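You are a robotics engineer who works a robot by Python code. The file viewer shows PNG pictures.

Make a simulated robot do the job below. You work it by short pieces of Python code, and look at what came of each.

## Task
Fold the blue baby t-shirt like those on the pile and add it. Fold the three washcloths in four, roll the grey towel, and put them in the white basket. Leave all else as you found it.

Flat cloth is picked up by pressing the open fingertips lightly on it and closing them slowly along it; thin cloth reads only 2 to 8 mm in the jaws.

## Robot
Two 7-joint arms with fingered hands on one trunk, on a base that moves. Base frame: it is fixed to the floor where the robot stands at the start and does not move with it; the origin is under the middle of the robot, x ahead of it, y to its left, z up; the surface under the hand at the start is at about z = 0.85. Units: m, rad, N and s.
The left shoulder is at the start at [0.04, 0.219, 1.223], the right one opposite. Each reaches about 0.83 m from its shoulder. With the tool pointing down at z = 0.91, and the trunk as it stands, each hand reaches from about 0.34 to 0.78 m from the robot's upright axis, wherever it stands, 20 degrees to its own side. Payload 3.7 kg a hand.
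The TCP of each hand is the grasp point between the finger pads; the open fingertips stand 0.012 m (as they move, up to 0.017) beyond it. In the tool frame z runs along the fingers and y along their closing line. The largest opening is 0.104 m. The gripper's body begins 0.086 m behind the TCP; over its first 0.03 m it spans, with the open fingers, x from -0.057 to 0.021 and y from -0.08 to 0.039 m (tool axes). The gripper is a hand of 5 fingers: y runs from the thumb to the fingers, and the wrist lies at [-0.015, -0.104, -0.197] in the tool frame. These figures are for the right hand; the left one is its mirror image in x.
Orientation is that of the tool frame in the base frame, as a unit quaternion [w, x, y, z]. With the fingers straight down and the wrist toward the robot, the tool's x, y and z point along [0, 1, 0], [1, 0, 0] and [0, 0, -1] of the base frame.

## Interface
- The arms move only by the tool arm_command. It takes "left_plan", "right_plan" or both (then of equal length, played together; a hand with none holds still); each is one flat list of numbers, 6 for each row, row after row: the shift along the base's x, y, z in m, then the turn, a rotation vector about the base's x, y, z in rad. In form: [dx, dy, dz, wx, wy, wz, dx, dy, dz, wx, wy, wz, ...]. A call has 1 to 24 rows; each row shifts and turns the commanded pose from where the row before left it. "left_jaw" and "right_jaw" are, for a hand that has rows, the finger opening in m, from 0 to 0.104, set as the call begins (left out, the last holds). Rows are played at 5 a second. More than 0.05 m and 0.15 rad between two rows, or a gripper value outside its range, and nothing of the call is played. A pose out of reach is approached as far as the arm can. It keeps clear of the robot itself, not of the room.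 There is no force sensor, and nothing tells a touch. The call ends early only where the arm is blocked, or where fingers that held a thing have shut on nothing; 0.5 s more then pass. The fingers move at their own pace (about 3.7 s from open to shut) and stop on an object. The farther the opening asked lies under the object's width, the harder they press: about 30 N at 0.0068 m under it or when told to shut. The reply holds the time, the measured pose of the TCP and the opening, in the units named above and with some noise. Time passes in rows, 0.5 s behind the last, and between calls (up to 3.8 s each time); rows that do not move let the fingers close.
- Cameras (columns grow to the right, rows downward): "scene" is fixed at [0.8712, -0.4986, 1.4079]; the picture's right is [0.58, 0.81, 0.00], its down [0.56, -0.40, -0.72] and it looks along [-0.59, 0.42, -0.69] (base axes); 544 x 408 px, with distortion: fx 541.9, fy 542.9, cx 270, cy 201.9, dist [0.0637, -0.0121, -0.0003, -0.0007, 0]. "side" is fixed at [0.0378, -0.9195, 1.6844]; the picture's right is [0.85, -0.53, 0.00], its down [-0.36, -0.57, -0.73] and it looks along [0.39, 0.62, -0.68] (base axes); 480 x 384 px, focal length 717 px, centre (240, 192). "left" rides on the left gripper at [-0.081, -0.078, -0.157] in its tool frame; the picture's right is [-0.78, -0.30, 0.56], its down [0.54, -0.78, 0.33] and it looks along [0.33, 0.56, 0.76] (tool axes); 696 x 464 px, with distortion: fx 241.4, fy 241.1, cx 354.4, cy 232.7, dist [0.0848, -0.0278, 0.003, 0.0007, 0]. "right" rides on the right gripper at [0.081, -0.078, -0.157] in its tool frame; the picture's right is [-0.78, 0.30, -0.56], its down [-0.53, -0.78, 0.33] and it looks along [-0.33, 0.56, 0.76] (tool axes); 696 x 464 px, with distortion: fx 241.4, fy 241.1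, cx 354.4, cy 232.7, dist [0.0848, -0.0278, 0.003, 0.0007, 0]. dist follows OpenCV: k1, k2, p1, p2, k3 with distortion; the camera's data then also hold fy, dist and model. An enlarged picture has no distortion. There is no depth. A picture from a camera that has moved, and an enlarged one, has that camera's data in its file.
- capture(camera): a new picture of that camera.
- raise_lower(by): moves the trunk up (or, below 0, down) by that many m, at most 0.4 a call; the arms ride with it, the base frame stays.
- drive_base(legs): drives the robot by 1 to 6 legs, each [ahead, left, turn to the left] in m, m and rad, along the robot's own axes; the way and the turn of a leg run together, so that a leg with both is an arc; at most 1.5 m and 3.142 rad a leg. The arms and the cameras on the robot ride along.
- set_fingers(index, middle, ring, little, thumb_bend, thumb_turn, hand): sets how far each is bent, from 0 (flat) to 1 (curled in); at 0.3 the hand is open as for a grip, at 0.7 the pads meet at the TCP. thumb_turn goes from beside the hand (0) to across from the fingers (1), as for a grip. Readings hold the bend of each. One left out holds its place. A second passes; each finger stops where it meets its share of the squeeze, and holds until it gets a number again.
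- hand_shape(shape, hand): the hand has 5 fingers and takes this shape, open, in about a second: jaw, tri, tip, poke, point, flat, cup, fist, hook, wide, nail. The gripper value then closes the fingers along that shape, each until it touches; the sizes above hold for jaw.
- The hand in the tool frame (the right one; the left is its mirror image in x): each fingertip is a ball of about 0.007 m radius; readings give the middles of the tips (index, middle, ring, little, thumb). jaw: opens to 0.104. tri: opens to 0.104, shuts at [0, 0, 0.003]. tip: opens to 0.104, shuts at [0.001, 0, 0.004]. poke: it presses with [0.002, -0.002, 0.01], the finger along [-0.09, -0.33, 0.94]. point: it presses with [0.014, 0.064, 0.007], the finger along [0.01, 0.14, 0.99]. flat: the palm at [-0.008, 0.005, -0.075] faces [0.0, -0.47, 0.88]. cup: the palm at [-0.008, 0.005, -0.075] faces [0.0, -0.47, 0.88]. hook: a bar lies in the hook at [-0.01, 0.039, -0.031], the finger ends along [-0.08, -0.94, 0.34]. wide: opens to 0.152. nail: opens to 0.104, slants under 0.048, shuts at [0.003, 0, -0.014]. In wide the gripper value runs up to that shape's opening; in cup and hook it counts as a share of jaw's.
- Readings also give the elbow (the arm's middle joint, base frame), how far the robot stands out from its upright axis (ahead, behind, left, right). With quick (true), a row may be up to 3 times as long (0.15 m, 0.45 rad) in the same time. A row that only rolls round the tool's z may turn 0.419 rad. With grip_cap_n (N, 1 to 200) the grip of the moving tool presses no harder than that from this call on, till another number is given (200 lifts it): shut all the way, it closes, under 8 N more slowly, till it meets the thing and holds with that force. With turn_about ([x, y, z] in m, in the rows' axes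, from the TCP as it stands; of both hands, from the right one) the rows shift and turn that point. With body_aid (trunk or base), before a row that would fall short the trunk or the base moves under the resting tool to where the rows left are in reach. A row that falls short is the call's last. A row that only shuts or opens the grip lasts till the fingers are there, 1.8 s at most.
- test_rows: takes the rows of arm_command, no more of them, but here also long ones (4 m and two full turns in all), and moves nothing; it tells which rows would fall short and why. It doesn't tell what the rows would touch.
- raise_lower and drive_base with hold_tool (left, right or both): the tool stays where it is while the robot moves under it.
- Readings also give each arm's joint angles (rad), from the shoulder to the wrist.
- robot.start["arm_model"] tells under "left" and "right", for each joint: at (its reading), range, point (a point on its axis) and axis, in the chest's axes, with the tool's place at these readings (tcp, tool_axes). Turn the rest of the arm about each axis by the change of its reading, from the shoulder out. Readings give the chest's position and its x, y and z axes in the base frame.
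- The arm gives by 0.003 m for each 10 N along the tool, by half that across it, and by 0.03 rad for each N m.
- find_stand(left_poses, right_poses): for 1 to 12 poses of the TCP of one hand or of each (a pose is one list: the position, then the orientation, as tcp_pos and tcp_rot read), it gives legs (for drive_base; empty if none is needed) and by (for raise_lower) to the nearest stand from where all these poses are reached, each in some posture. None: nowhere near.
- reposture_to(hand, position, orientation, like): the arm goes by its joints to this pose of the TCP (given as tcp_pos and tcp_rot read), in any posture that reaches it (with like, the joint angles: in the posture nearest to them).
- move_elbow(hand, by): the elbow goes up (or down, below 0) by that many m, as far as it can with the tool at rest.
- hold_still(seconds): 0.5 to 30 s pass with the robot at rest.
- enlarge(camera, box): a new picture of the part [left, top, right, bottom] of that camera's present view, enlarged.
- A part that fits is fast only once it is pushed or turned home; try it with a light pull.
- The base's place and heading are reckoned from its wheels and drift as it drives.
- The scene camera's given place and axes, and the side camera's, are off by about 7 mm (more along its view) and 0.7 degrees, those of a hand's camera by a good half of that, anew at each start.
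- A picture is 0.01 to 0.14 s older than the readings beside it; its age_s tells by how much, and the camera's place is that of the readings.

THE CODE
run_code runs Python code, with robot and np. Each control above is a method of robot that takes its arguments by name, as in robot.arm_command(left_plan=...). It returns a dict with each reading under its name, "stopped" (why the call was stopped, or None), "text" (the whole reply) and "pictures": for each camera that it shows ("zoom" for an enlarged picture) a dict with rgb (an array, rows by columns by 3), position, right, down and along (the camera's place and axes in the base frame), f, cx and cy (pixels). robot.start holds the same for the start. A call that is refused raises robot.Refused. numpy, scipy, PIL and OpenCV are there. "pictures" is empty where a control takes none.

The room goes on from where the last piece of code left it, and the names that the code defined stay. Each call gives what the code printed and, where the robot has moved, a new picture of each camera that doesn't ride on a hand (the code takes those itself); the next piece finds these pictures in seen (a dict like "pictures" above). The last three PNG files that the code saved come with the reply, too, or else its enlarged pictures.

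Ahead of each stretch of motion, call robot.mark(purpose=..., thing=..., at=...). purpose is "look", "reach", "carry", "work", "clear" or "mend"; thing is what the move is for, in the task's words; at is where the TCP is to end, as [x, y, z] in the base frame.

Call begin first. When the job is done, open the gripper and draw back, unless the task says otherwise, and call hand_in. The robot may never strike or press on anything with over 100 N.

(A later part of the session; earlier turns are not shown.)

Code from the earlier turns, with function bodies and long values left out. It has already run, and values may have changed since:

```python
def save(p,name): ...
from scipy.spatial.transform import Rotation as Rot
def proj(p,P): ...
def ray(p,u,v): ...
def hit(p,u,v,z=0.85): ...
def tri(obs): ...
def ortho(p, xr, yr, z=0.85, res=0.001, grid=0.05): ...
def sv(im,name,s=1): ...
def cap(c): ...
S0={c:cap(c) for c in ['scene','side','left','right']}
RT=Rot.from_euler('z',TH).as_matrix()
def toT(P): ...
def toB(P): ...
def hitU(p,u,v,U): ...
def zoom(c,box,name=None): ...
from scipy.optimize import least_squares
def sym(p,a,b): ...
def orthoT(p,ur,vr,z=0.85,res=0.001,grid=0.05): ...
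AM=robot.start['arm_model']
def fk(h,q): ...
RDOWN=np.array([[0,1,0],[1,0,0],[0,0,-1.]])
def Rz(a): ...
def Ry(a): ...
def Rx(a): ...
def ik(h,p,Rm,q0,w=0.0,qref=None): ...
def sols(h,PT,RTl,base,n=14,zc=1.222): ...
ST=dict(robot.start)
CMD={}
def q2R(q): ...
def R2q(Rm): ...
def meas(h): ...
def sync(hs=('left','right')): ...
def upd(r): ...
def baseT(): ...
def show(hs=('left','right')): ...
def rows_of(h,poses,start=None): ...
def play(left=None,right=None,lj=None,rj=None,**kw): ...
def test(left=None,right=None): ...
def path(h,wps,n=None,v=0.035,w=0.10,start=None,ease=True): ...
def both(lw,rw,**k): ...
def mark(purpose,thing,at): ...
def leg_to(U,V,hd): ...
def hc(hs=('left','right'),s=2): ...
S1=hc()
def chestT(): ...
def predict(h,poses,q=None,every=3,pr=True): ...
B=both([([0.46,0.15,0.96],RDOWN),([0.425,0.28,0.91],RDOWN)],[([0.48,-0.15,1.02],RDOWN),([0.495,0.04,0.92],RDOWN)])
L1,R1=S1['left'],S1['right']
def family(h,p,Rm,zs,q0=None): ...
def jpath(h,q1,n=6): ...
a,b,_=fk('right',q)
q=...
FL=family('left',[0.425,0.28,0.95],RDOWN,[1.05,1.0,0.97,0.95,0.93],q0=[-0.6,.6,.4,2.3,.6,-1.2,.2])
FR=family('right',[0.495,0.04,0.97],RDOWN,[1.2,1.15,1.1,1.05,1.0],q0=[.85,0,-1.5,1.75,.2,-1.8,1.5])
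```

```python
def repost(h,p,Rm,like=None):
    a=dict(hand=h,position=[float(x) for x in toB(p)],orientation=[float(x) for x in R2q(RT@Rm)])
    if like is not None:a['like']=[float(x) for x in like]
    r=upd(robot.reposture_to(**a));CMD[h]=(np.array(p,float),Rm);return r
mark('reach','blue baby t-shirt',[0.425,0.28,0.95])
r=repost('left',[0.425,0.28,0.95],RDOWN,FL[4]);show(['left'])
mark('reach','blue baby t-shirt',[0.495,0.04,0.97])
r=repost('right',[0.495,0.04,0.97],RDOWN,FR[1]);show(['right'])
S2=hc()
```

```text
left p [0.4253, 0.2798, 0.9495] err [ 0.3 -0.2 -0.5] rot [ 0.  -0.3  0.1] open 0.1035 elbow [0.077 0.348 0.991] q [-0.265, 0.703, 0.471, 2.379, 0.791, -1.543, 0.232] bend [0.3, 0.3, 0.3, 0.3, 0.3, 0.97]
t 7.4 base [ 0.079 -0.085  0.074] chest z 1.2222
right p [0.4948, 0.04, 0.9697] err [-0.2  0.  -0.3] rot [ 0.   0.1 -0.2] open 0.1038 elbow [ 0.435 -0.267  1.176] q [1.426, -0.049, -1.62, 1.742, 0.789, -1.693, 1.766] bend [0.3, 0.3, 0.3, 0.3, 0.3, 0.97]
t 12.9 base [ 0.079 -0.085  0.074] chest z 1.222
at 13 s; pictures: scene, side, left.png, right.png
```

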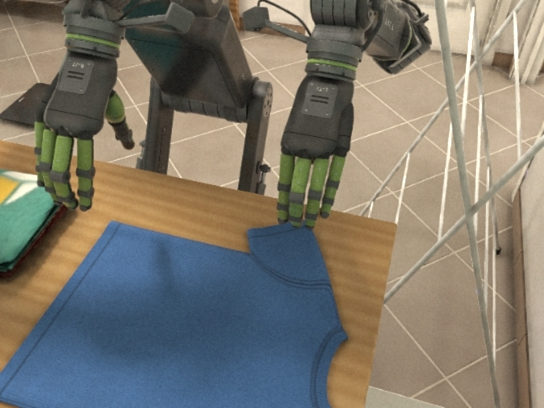

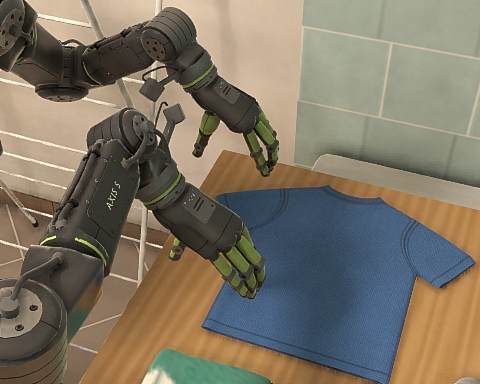

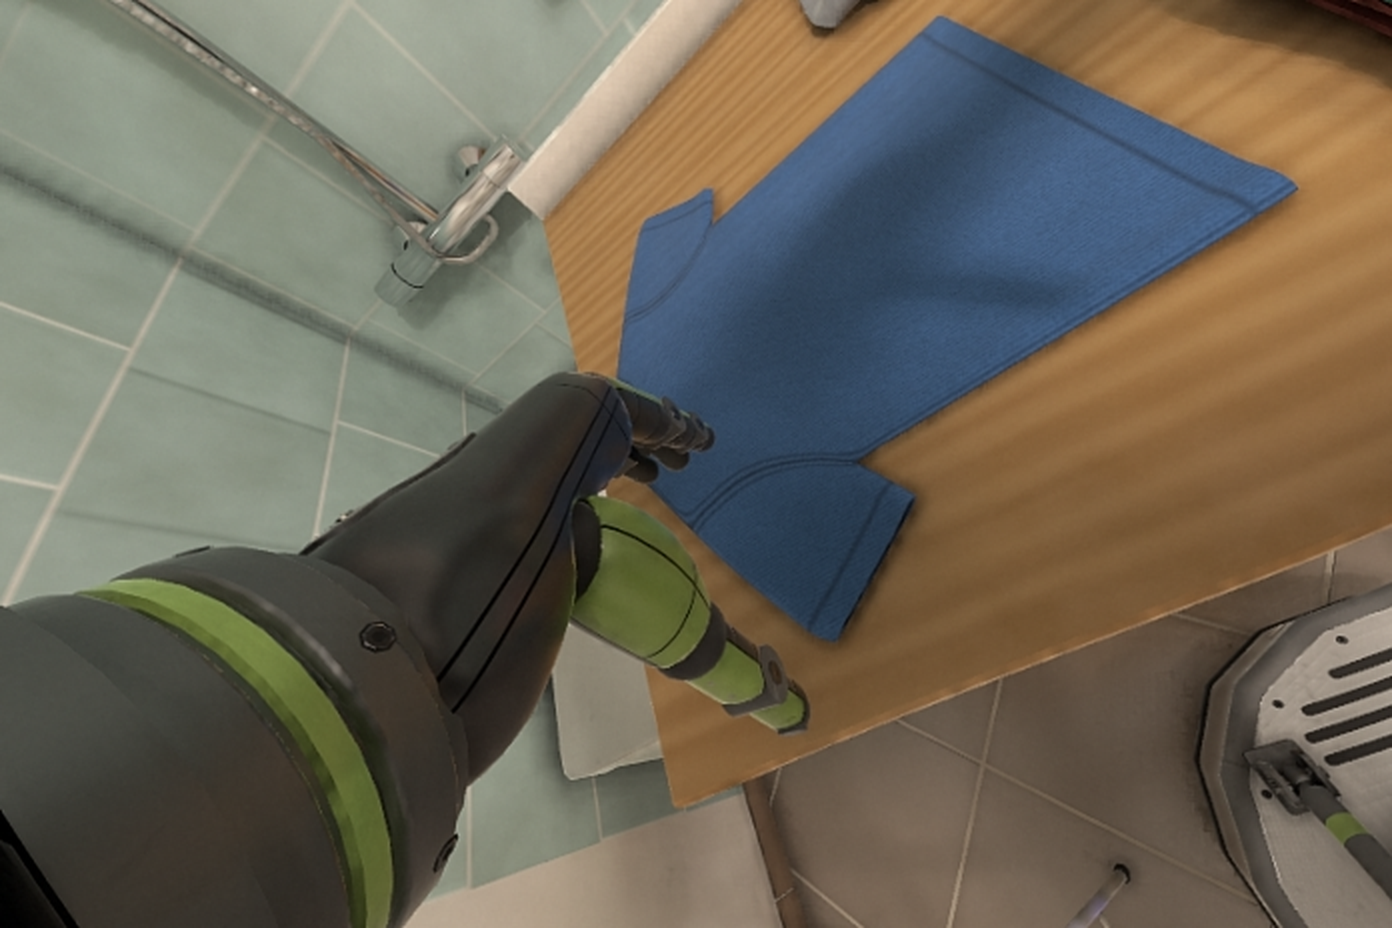

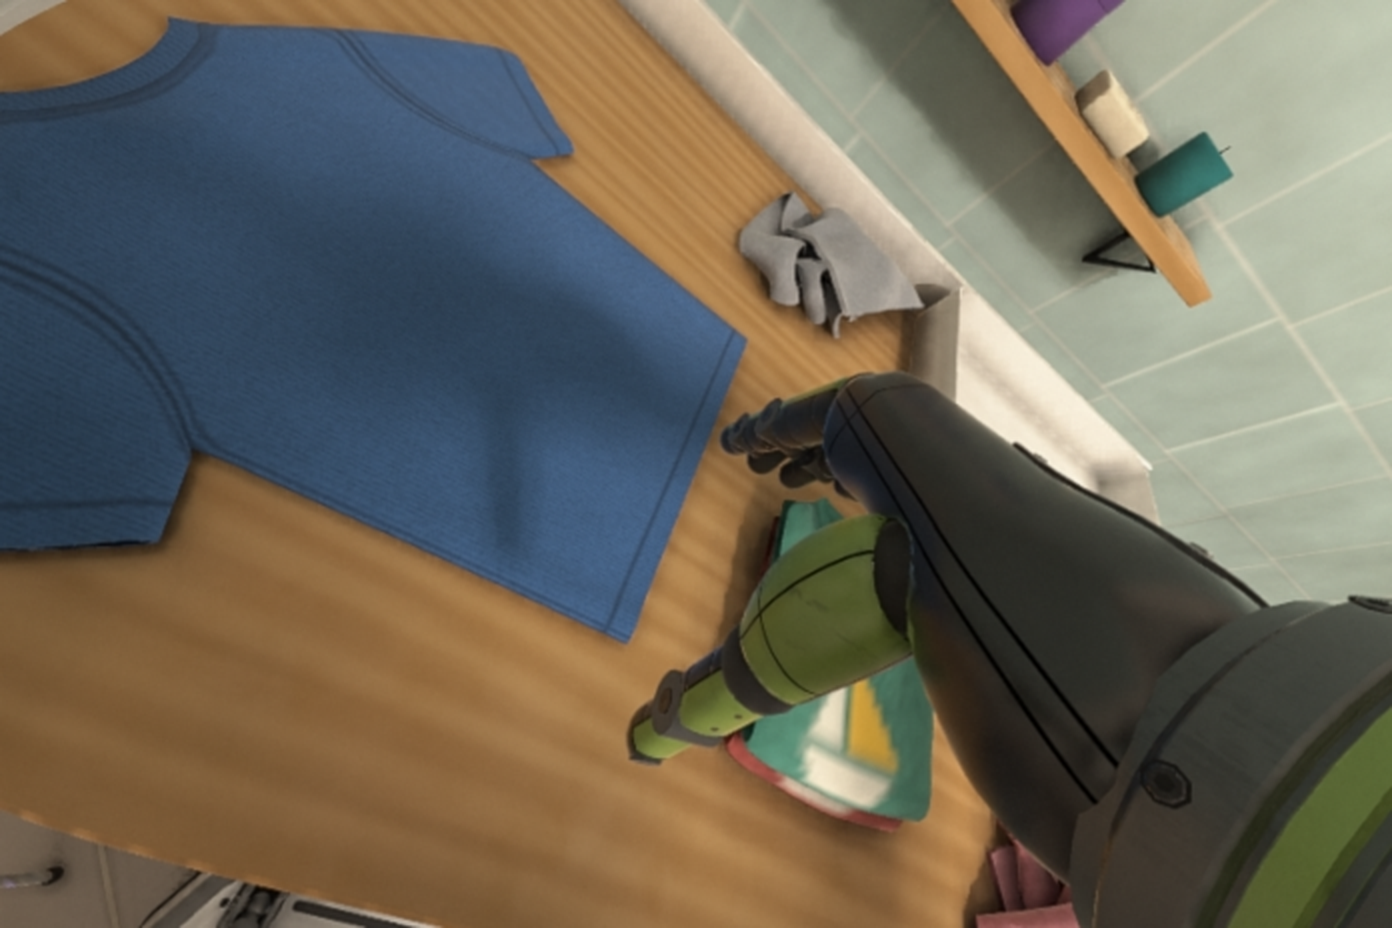

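```python
S2['scene']=cap('scene');S2['side']=cap('side')
d=np.abs(S2['scene']['rgb'].astype(int)-S0['scene']['rgb'].astype(int)).sum(2);sv(np.clip(d*2,0,255).astype(np.uint8),'a.png',2)
OBS=[]
def ob(p,cam,st,s,**k):
    for n,(u,v) in k.items(): OBS.append((p,cam,st,n,np.array([u,v])/s))
ob(S0['scene'],'scene',0,2.5,hemN=(278,552),slN1=(620,574),slN2=(768,550),pitN=(625,632),neckN=(872,850),tc=(992,560))
ob(S0['side'],'side',0,2.5,hemN=(503,815),slN2=(541,490),neckN=(820,463),neckF=(948,493),slF2=(1188,656),slF1=(1100,720),pitF=(1042,692),tc=(560,375))
ob(S0['left'],'left',0,2,neckN=(973,150),neckF=(1031,31),slN2=(1030,403),slN1=(1278,340),pitN=(1256,270),tc=(805,418))
ob(S0['right'],'right',0,2,slN2=(158,125),slN1=(277,256),pitN=(357,250),hemN=(393,583),hemF=(766,519),slF1=(746,331),slF2=(759,277),neckF=(594,154),neckN=(485,113))
ob(S1['left'],'left',1,2,hemN=(705,716),pitN=(496,830))
ob(S2['left'],'left',1,2,hemN=(1297,186),hemF=(940,16),slN1=(915,497),slN2=(836,642),pitN=(861,461),slF1=(711,188),slF2=(644,221),tc=(675,806))
ob(S2['right'],'right',1,2,hemN=(628,642),hemF=(746,341),slN1=(160,543),pitN=(194,453),slF1=(572,153),slF2=(513,51),neckF=(168,17),pitF=(533,160))
names=sorted({o[3] for o in OBS});cams=['scene','side','left','right']
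def corr(p,c):
    M=np.array([p['right'],p['down'],p['along']]).T
    q=dict(p);q['position']=p['position']+M@c[:3];M2=M@Rot.from_rotvec(c[3:]).as_matrix()
    q['right'],q['down'],q['along']=M2.T;return q
def unpack(x): return {c:x[6*i:6*i+6] for i,c in enumerate(cams)},x[24:27],x[27],x[28:].reshape(-1,2)
def res(x):
    C,od,z,P=unpack(x);r=[]
    for p,cam,st,n,uv in OBS:
        X=np.r_[P[names.index(n)],z+(0 if n=='tc' else 0.003)]
        if st==0: X=Rz(np.degrees(od[2]))@X+np.r_[od[:2],0]   # present odometry -> start frame
        r+=list((proj(corr(p,C[cam]),toB(X))-uv)/0.9)
    for c in cams:
        s=(0.006,0.009) if c in('scene','side') else (0.003,0.005)
        r+=list(C[c][:3]/s[0])+list(C[c][3:]/s[1])
    r+=list(od/[.005,.005,.01]);return np.array(r)
P0=np.array([np.mean([toT(hit(o[0],*o[4]))[:2] for o in OBS if o[3]==n],0) for n in names])
r=least_squares(res,np.r_[np.zeros(27),0.85,P0.ravel()]);CAL,OD,ZT,PP=unpack(r.x)
print({c:(v*1000).round(1) for c,v in CAL.items()},OD*1000,ZT,np.sqrt(np.mean(r.fun[:2*len(OBS)]**2)),np.sqrt(np.diag(np.linalg.inv(r.jac.T@r.jac)))[27])
SH=dict(zip(names,PP));print({k:v.round(4).tolist() for k,v in SH.items()})
Bd=both([([0.425,0.28,0.87],RDOWN)],[([0.495,0.04,0.87],RDOWN)],v=0.02)
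q=predict('left',Bd['left'],every=2)
q=predict('left',path('left',[([.5,.28,.95],RDOWN),([.66,.28,.88],RDOWN),([.78,.28,.88],RDOWN)],start=Bd['left'][-1]),q=q,every=2)
```

```text
{'scene': array([-1.7, -2.6,  8.4, -1.7,  3.8, -7.1]), 'side': array([-1.8,  1.9, -1. ,  1.2, -6.9,  3.1]), 'left': array([ 0.5, -2.3, -8.4,  9.3, -2.2, 12.3]), 'right': array([-5.1, -2.9,  4.6, -2.6, -1.4,  0.6])} [-3.012  7.777 -1.799] 0.854554195853251 1.167378768943532 0.002154785216752702
{'hemF': [0.7428, 0.0157], 'hemN': [0.4803, 0.0168], 'neckF': [0.6554, 0.3655], 'neckN': [0.568, 0.3681], 'pitF': [0.7478, 0.2161], 'pitN': [0.4779, 0.2179], 'slF1': [0.7849, 0.2038], 'slF2': [0.8277, 0.2746], 'slN1': [0.444, 0.2037], 'slN2': [0.3987, 0.2762], 'tc': [0.3633, 0.3979]}
0 [0.425 0.28  0.94 ] elb [0.075 0.348 0.986] q [-0.27  0.69  0.45  2.38  0.76 -1.53  0.23] e 0.0000
2 [0.425 0.28  0.91 ] elb [0.06  0.336 0.979] q [-0.33  0.64  0.41  2.34  0.7  -1.44  0.19] e 0.0000
4 [0.425 0.28  0.88 ] elb [0.048 0.324 0.973] q [-0.36  0.6   0.37  2.29  0.64 -1.35  0.15] e 0.0000
5 [0.425 0.28  0.87 ] elb [0.044 0.32  0.971] q [-0.37  0.58  0.36  2.27  0.63 -1.32  0.13] e 0.0000
0 [0.437 0.28  0.892] elb [0.065 0.331 0.973] q [-0.3   0.62  0.35  2.28  0.65 -1.39  0.17] e 0.0000
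2 [0.47  0.28  0.937] elb [0.12  0.351 0.983] q [-0.09  0.71  0.29  2.25  0.71 -1.53  0.24] e 0.0000
4 [0.518 0.28  0.947] elb [0.171 0.352 0.989] q [ 0.12  0.72  0.15  2.1   0.69 -1.55  0.24] e 0.0000
6 [0.581 0.28  0.912] elb [0.213 0.331 0.984] q [ 0.29  0.65 -0.01  1.84  0.6  -1.43  0.17] e 0.0000
8 [0.648 0.28  0.881] elb [0.264 0.305 0.99 ] q [ 0.48  0.56 -0.12  1.52  0.54 -1.29  0.08] e 0.0000
10 [0.709 0.28  0.88 ] elb [0.318 0.282 1.015] q [ 0.69  0.48 -0.19  1.2   0.51 -1.2  -0.01] e 0.0000
12 [0.76 0.28 0.88] elb [0.366 0.258 1.053] q [ 0.9   0.39 -0.23  0.84  0.5  -1.07 -0.11] e 0.0000
13 [0.78 0.28 0.88] elb [0.386 0.245 1.078] q [ 1.01  0.35 -0.25  0.64  0.5  -0.99 -0.17] e 0.0000
at 13 s; pictures: a.png
```

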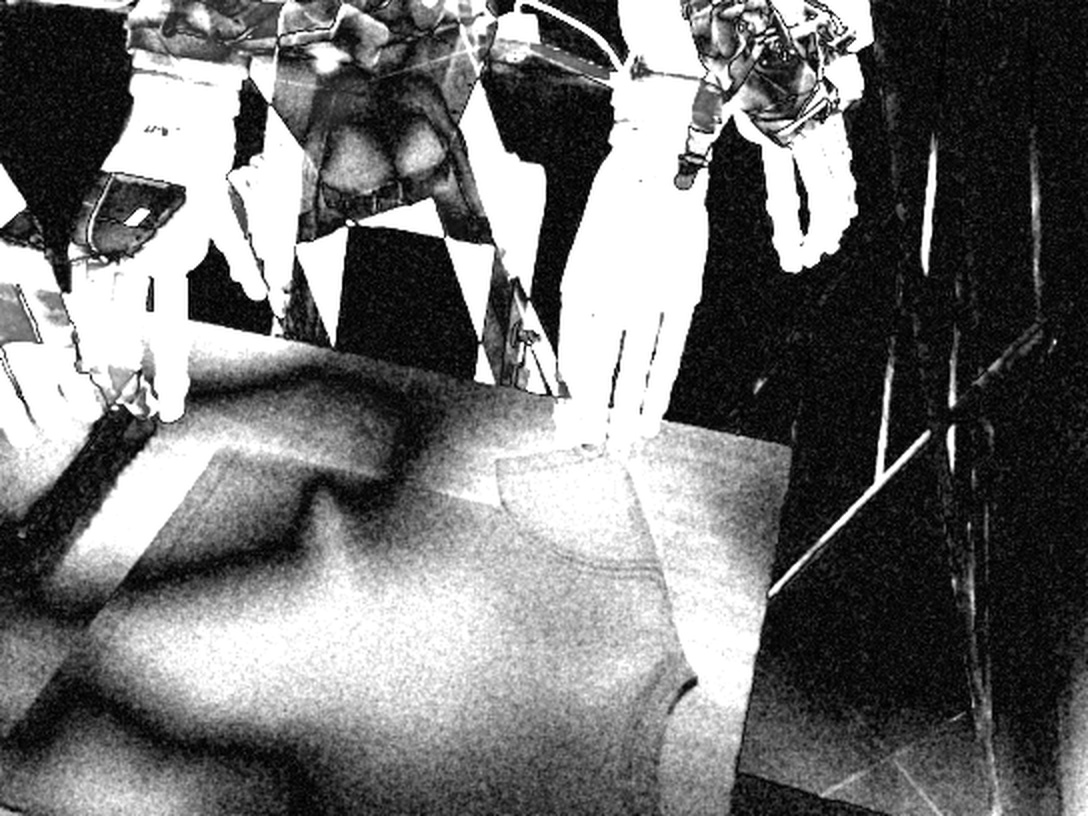

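```python
_cap=lambda c: robot.capture(camera=c)['pictures'][c]
def fixp(p,c):
    q=corr(p,CAL[c])
    if c in('scene','side'):   # into the present odometry frame
        Ri=Rz(-np.degrees(OD[2]))
        q['position']=toB(Ri@(toT(q['position'])-np.r_[OD[:2],0]))
        for k in('right','down','along'):q[k]=Ri@q[k]
    q['raw']={k:v for k,v in p.items() if k!='rgb'};q['cam']=c
    return q
def cap(c): return fixp(_cap(c),c)
def zoom(c,box,name=None,s=1):
    p=fixp(robot.enlarge(camera=c,box=[int(b) for b in box])['pictures']['zoom'],c)
    if name: sv(p['rgb'],name,s)
    return p
def tips(h):
    p,Rm=meas(h);return p+np.array(ST[h+'_fingertips'])@Rm.T
mark('reach','blue baby t-shirt',[0.413,0.272,0.87])
play(**both([([0.413,0.272,0.887],RDOWN)],[([0.492,0.040,0.887],RDOWN)],n=10),lj=0.028,rj=0.028)
show();print(tips('left'),tips('right'),sep='\n')
TB=[280,150,500,370]
zl=zoom('left',[300,180,480,340],'a.png');zr=zoom('right',[230,180,410,340],'b.png')
```

```text
left p [0.4132, 0.2714, 0.8872] err [ 0.2 -0.6  0.2] rot [-0.1 -0.1  0.2] open 0.0276 elbow [0.037 0.316 0.975] q [-0.401, 0.579, 0.4, 2.347, 0.642, -1.367, 0.157] bend [0.59, 0.59, 0.59, 0.59, 0.6, 1.0]
right p [0.4917, 0.0406, 0.8874] err [-0.3  0.6  0.4] rot [ 0.1  0.1 -0.2] open 0.0276 elbow [ 0.41  -0.269  1.091] q [1.145, -0.044, -1.621, 1.66, 0.504, -1.663, 1.684] bend [0.59, 0.59, 0.59, 0.59, 0.59, 1.0]
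t 16.0 base [ 0.079 -0.085  0.074] chest z 1.2221
[[0.434 0.266 0.884]
 [0.434 0.283 0.883]
 [0.434 0.299 0.887]
 [0.437 0.315 0.899]
 [0.391 0.271 0.884]]
[[ 0.513  0.047  0.884]
 [ 0.513  0.03   0.883]
 [ 0.514  0.013  0.887]
 [ 0.516 -0.002  0.899]
 [ 0.471  0.041  0.885]]
at 16 s; pictures: scene, side, a.png, b.png
```

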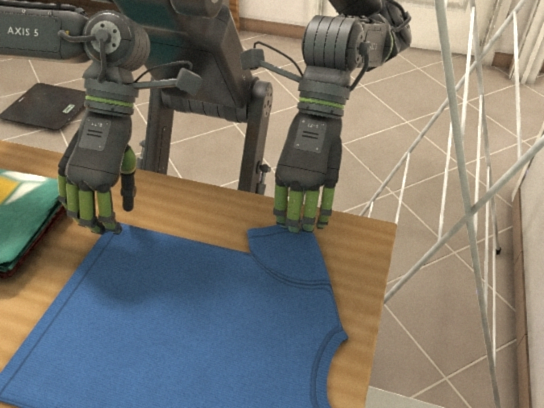

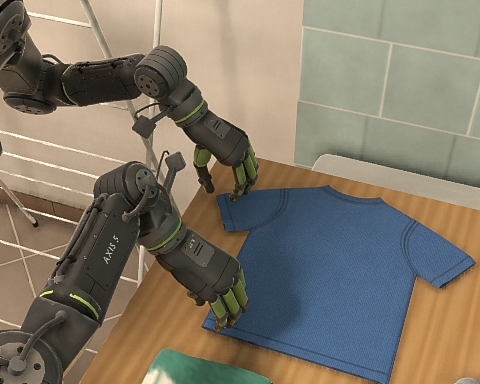

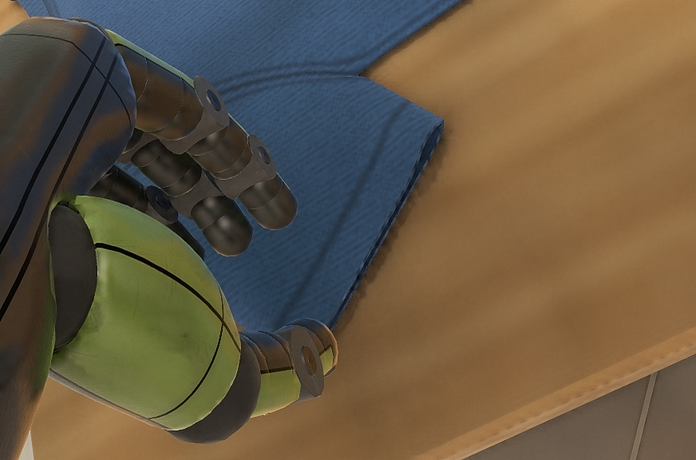

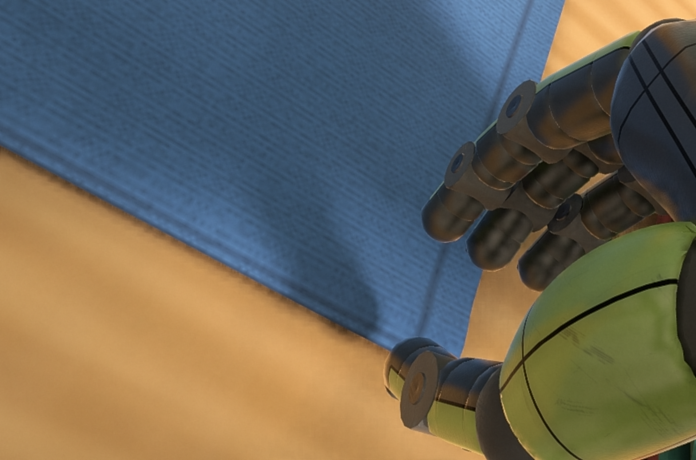

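```python
def rawp(p): 
    q=dict(p['raw']);q['rgb']=p['rgb'];return q
TOBS=[]
for h,z,pts in [('left',zl,{0:(273,205),1:(228,232),4:(312,345)}),('right',zr,{0:(445,217),1:(492,245),4:(411,363)})]:
    T=tips(h)
    for i,uv in pts.items():
        TOBS.append((rawp(z),h,toB(T[i]),np.array(uv,float)));print(h,i,uv,proj(rawp(z),toB(T[i])),proj(z,toB(T[i])))
print(zl['f'])
OBS.append((rawp(zl),'left',1,'slN1',np.array([443,121.])));OBS.append((rawp(zl),'left',1,'pitN',np.array([362,75.])))
def res2(x):
    C,od,z,P=unpack(x);r=[]
    for p,cam,st,n,uv in OBS:
        X=np.r_[P[names.index(n)],z+(0 if n=='tc' else 0.003)]
        if st==0: X=Rz(np.degrees(od[2]))@X+np.r_[od[:2],0]
        s=np.hypot(0.9,0.002/np.linalg.norm(toB(X)-p['position'])*p['f']) if cam in('left','right') else 0.9
        r+=list((proj(corr(p,C[cam]),toB(X))-uv)/s)
    for p,cam,X,uv in TOBS: r+=list((proj(corr(p,C[cam]),X)-uv)/3)
    for c in cams:
        s=(0.006,0.009) if c in('scene','side') else (0.003,0.005)
        r+=list(C[c][:3]/s[0])+list(C[c][3:]/s[1])
    r+=list(od/[.005,.005,.01]);return np.array(r)
r=least_squares(res2,np.r_[np.zeros(27),0.85,P0.ravel()]);CAL,OD,ZT,PP=unpack(r.x)
print({c:(v*1000).round(1) for c,v in CAL.items()},OD*1000,ZT,np.sqrt(np.mean(r.fun[:2*len(OBS)]**2)),r.fun[2*len(OBS):2*len(OBS)+12],np.sqrt(np.diag(np.linalg.inv(r.jac.T@r.jac)))[27])
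SH=dict(zip(names,PP));print({k:v.round(4).tolist() for k,v in SH.items()})
```

```text
left 0 (273, 205) [251.173 215.137] [251.774 226.904]
left 1 (228, 232) [209.291 244.661] [211.882 255.672]
left 4 (312, 345) [286.49  365.667] [287.171 371.432]
right 0 (445, 217) [430.859 209.933] [449.642 219.822]
right 1 (492, 245) [474.968 239.523] [494.23 249.7 ]
right 4 (411, 363) [401.814 357.197] [422.144 372.279]
703.3
{'scene': array([ 0.4, -5.6,  6.4,  3.1,  3.2, -9.1]), 'side': array([-3.9,  0.7, -6.3,  3.5, -9.6,  1.7]), 'left': array([ -6.1,   3.4, -12. ,   9.5,   2.1,   8.7]), 'right': array([-2.5, -2.9, -3.4, -2.2, -9.4, -3. ])} [-4.354  1.88  -0.173] 0.8576880582193995 0.8216975712423316 [-0.943  0.627  0.74   1.207 -1.68   0.459  0.309  0.141 -0.999  0.482  2.344 -0.08 ] 0.001680657174944895
{'hemF': [0.7413, 0.0199], 'hemN': [0.4767, 0.0208], 'neckF': [0.653, 0.3724], 'neckN': [0.5647, 0.3743], 'pitF': [0.7456, 0.2206], 'pitN': [0.4737, 0.2231], 'slF1': [0.7824, 0.2092], 'slF2': [0.825, 0.2803], 'slN1': [0.439, 0.2085], 'slN2': [0.3934, 0.2818], 'tc': [0.3586, 0.4036]}
at 16 s; pictures: none, as the robot has not moved
```

```python
def brief(hs=('left','right')):
    for h in hs:
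        p,Rm=meas(h)
        print(h,'cmd',np.round(CMD[h][0],4).tolist(),'err',np.round((p-CMD[h][0])*1000,1),'rot',np.round(np.degrees(Rot.from_matrix(Rm@CMD[h][1].T).as_rotvec()),1),'open',ST[h+'_opening'],'tipz',np.round(tips(h)[:,2],4).tolist(),ST[h+'_bend'])
play(**both([([0.409,0.276,0.871],RDOWN)],[([0.489,0.043,0.871],RDOWN)],n=4));brief()
play(**both([([0.409,0.276,0.866],RDOWN)],[([0.489,0.043,0.866],RDOWN)],n=2));brief()
zl=zoom('left',[300,180,480,340],'a.png');zr=zoom('right',[230,180,410,340],'b.png')
```

```text
left cmd [0.409, 0.276, 0.871] err [-0.1 -0.1 -0.5] rot [-0.1 -0.1  0.2] open 0.0276 tipz [0.8672, 0.8663, 0.8708, 0.8821, 0.8671] [0.59, 0.59, 0.59, 0.59, 0.6, 1.0]
right cmd [0.489, 0.043, 0.871] err [-0.6  0.1 -0.1] rot [ 0.   0.1 -0.2] open 0.0276 tipz [0.8672, 0.8667, 0.8704, 0.8825, 0.868] [0.59, 0.59, 0.59, 0.59, 0.59, 1.0]
left cmd [0.409, 0.276, 0.866] err [-0.  -0.1  1.6] rot [-0.1 -0.2  0.2] open 0.0276 tipz [0.8644, 0.8642, 0.8679, 0.8793, 0.8641] [0.59, 0.59, 0.59, 0.59, 0.6, 1.0]
right cmd [0.489, 0.043, 0.866] err [0.  0.1 1.1] rot [ 0.1 -0.  -0.3] open 0.0279 tipz [0.8634, 0.8629, 0.8667, 0.8787, 0.8642] [0.6, 0.6, 0.59, 0.59, 0.59, 1.0]
at 18 s; pictures: scene, side, a.png, b.png
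```

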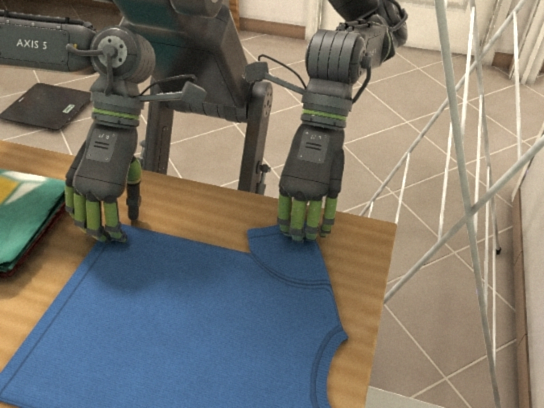

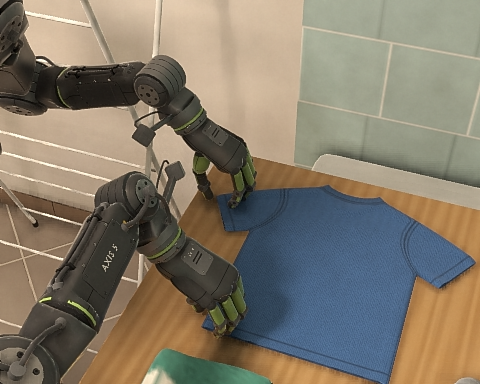

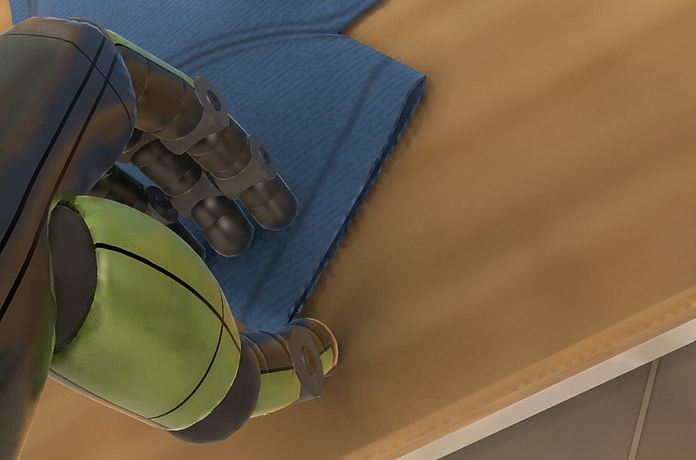

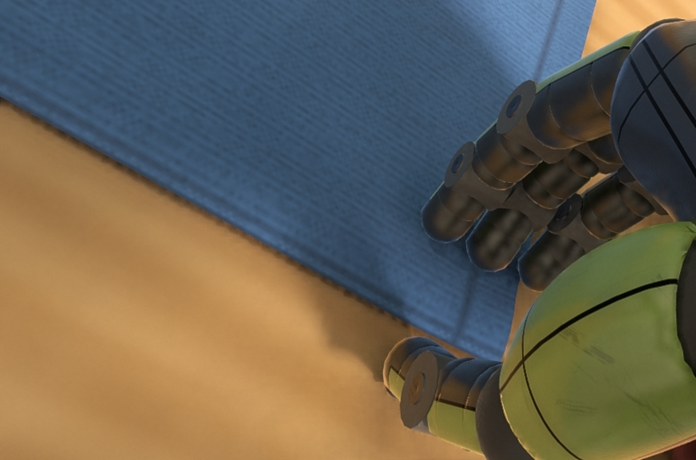

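```python
mark('work','blue baby t-shirt',[0.42,0.276,0.866])
B=both([([0.420,0.276,0.866],RDOWN)],[([0.500,0.043,0.866],RDOWN)],n=6,ease=False)
for h in B:B[h]+=[B[h][-1]]*2
play(**B,lj=0,rj=0);brief()
zl=zoom('left',[300,180,480,340],'a.png');zr=zoom('right',[230,180,410,340],'b.png')
```

```text
left cmd [0.42, 0.276, 0.866] err [-0.3  0.1  1.4] rot [ 0.  -0.3  0.3] open 0.0 tipz [0.8629, 0.8658, 0.8658, 0.8802, 0.8677] [0.7, 0.72, 0.72, 0.72, 0.7, 1.0]
right cmd [0.5, 0.043, 0.866] err [-0.5  0.3  1. ] rot [0.1 0.1 0.3] open 0.0 tipz [0.8623, 0.8635, 0.8663, 0.8785, 0.8641] [0.69, 0.72, 0.72, 0.72, 0.7, 1.0]
at 21 s; pictures: scene, side, a.png, b.png
```

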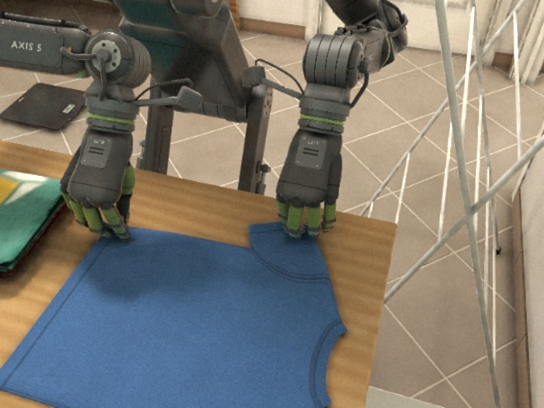

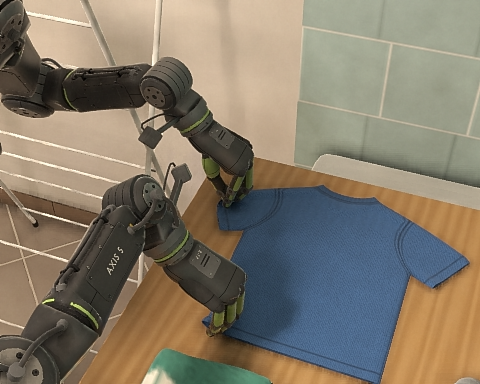

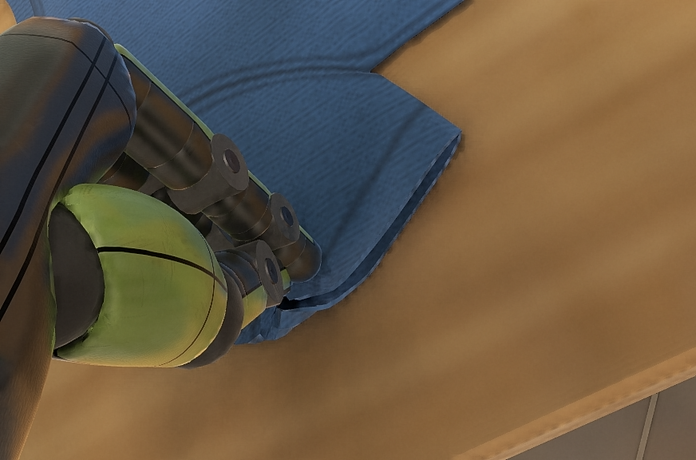

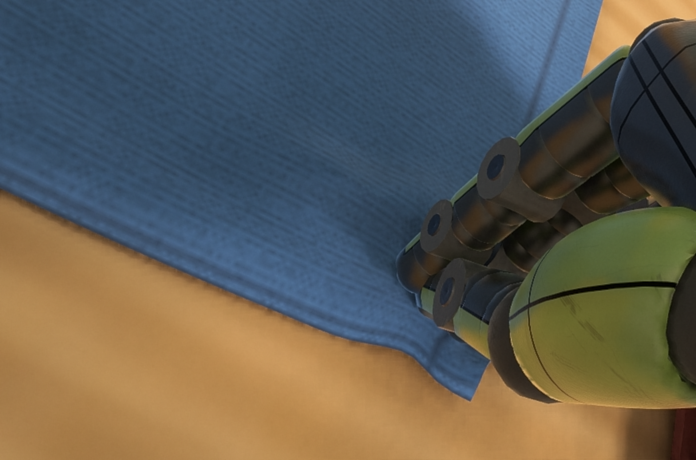

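```python
play(**both([([0.424,0.276,0.888],RDOWN)],[([0.502,0.043,0.884],RDOWN)],n=4));brief()
zl=zoom('left',[300,180,480,340],'a.png');zr=zoom('right',[230,180,410,340],'b.png');zs=zoom('side',[170,170,330,350],'c.png',2)
```

```text
left cmd [0.424, 0.276, 0.888] err [-0.  -0.6 -0.1] rot [-0.1 -0.1  0.3] open 0.0 tipz [0.883, 0.8845, 0.8869, 0.8999, 0.8863] [0.68, 0.71, 0.71, 0.71, 0.7, 1.0]
right cmd [0.502, 0.043, 0.884] err [ 0.2  0.1 -0. ] rot [0.  0.1 0.2] open 0.0 tipz [0.8799, 0.8812, 0.8829, 0.8964, 0.8818] [0.67, 0.71, 0.71, 0.71, 0.7, 1.0]
at 23 s; pictures: scene, side, a.png, b.png, c.png
```

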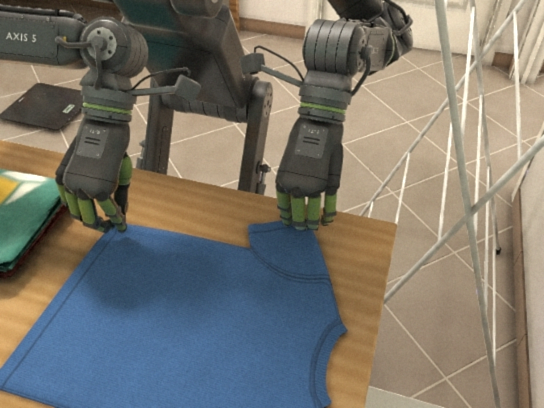

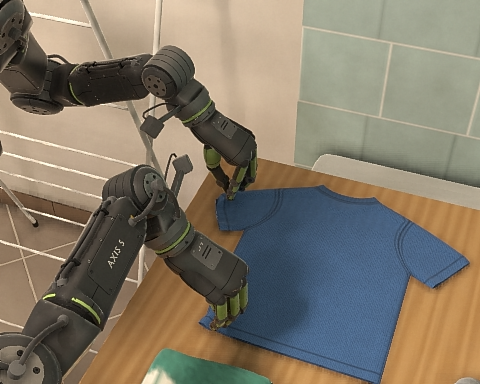

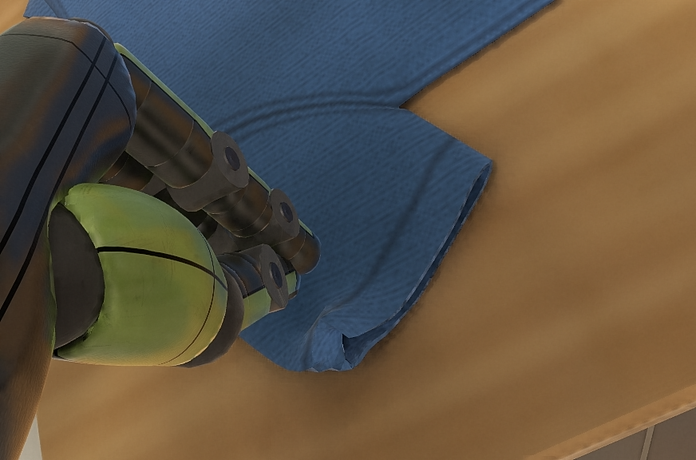

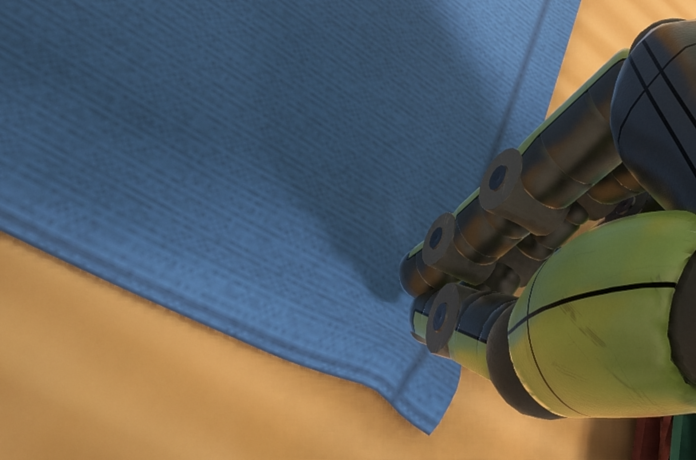

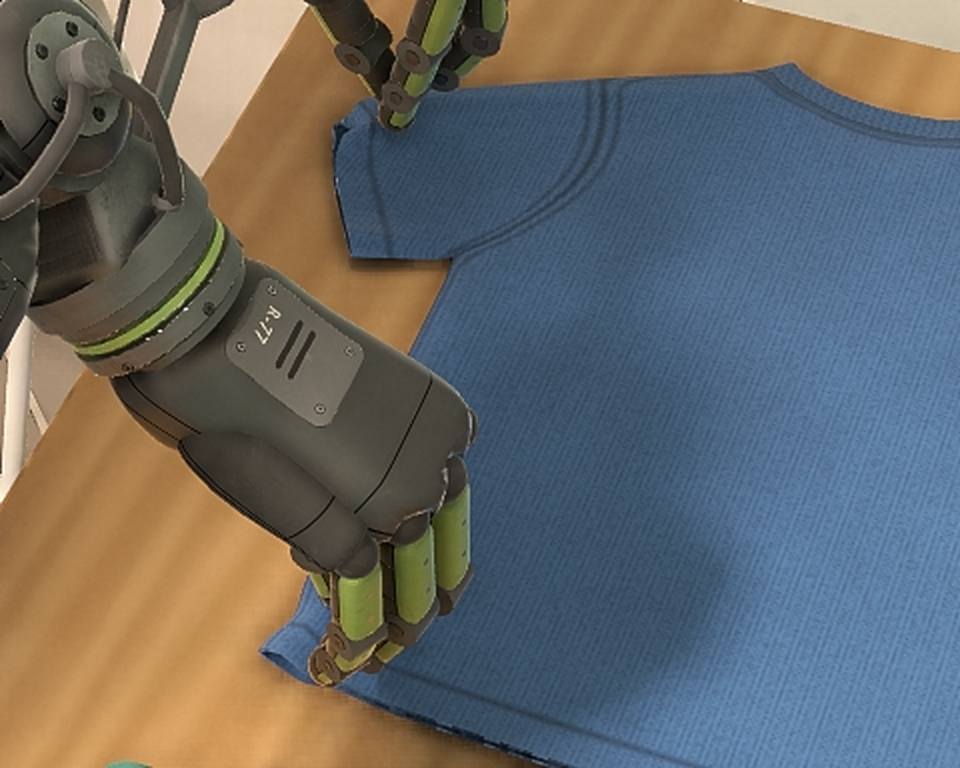

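```python
def views(ur,vr,z=0.858,cs=('scene','side','left','right'),res=0.001,name='a.png',cols=2):
    P={c:cap(c) for c in cs};ims=[orthoT(P[c],ur,vr,z=z,res=res) for c in cs]
    if len(ims)%cols: ims.append(np.zeros_like(ims[0]))
    sv(np.vstack([np.hstack(ims[i:i+cols]) for i in range(0,len(ims),cols)]),name);return P
V3=views((0.34,0.86),(-0.06,0.42),res=0.0007)
def Rt(yaw=0,leanU=0,leanV=0):
    # leanU>0: wrist goes toward +U ; leanV>0: wrist goes toward +V
    return Rx(-leanV)@Ry(leanU)@Rz(yaw)@RDOWN
print(Rt(0,20)@[0,0,-1],Rt(0,0,20)@[0,0,-1])
for base,zc in [((0.16,-0.085,0),1.222),((0.16,-0.085,0),1.15)]:
  print(base,zc)
  for h,P,Rm in [('left',[.42,.28,.866],Rt()),('left',[.785,.28,.866],Rt()),('right',[.478,.06,.866],Rt(90,-25)),('right',[.59,.06,.875],Rt(90,30)),('right',[.72,.06,.866],Rt(90,0)),('right',[.72,.06,.866],Rt(70,0)),('right',[.62,.06,.875],Rt(90,-55))]:
    s=sols(h,P,Rm,base,n=8,zc=zc)
    print(h,P,len(s))
    for k in ([0,-1] if s else []): print('    ',s[k][0],s[k][1])
```

```text
[0.342 0.    0.94 ] [0.    0.342 0.94 ]
(0.16, -0.085, 0) 1.222
left [0.42, 0.28, 0.866] 8
     [-0.709  0.457  0.569  2.423  0.706 -1.201  0.015] [0.03  0.286 0.998]
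     [ 0.125  1.827 -1.135  2.423 -0.162 -0.638  1.808] [0.199 0.448 1.285]
left [0.785, 0.28, 0.866] 8
     [ 0.688  0.517 -0.266  1.165  0.566 -1.133  0.016] [0.391 0.288 1.019]
     [ 1.095  0.845 -1.285  1.165  1.055 -0.772  0.429] [0.401 0.361 1.124]
right [0.478, 0.06, 0.866] 8
     [ 0.377  0.046 -1.114  1.96   0.25  -1.309 -0.457] [ 0.324 -0.299  0.931]
     [ 0.987  0.161 -1.664  1.96   0.407 -1.085  0.22 ] [ 0.462 -0.333  1.048]
right [0.59, 0.06, 0.875] 7
     [ 1.049 -0.206 -1.01   0.605  1.565 -1.428 -0.795] [ 0.47  -0.22   1.079]
     [ 1.118 -0.174 -1.25   0.604  1.818 -1.347 -0.805] [ 0.479 -0.228  1.094]
right [0.72, 0.06, 0.866] 0
right [0.72, 0.06, 0.866] 8
     [ 1.053 -0.173 -0.993  0.723  1.088 -1.003 -0.581] [ 0.473 -0.231  1.079]
     [ 1.357 -0.124 -1.828  0.723  1.943 -0.673 -0.557] [ 0.503 -0.243  1.152]
right [0.62, 0.06, 0.875] 8
     [ 0.41   0.043 -1.044  1.699 -0.058 -0.843 -0.684] [ 0.335 -0.298  0.936]
     [ 0.788  0.166 -1.47   1.699 -0.082 -0.873 -0.118] [ 0.424 -0.335  1.002]
(0.16, -0.085, 0) 1.15
left [0.42, 0.28, 0.866] 0
left [0.785, 0.28, 0.866] 7
     [ 0.813  0.648 -0.425  1.273  0.7   -1.246  0.144] [0.399 0.321 0.986]
     [ 1.209  0.904 -1.263  1.273  1.098 -0.924  0.43 ] [0.398 0.374 1.081]
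right [0.478, 0.06, 0.866] 8
     [ 0.686  0.058 -1.218  2.07   0.424 -1.45  -0.189] [ 0.405 -0.302  0.91 ]
     [ 1.13   0.138 -1.574  2.07   0.573 -1.215  0.247] [ 0.485 -0.326  1.016]
right [0.59, 0.06, 0.875] 7
     [ 1.052 -0.191 -0.811  0.815  1.409 -1.583 -0.607] [ 0.474 -0.227  1.01 ]
     [ 1.265 -0.081 -1.369  0.815  1.992 -1.328 -0.641] [ 0.5   -0.257  1.06 ]
right [0.72, 0.06, 0.866] 7
     [ 1.227 -0.276 -0.804  0.495  1.21  -1.268 -1.034] [ 0.487 -0.201  1.063]
     [ 1.499 -0.222 -1.929  0.493 -0.71   0.985  2.027] [ 0.503 -0.214  1.122]
right [0.72, 0.06, 0.866] 8
     [ 1.059 -0.196 -0.762  0.877  0.89  -1.231 -0.515] [ 0.475 -0.227  1.013]
     [ 1.386 -0.051 -1.548  0.877  1.638 -0.864 -0.382] [ 0.509 -0.266  1.094]
right [0.62, 0.06, 0.875] 8
     [ 0.592  0.064 -1.103  1.844  0.042 -1.056 -0.586] [ 0.384 -0.304  0.893]
     [ 1.268  0.155 -1.779  1.843  0.106 -0.997  0.275] [ 0.5   -0.331  1.053]
at 23 s; pictures: a.png
```

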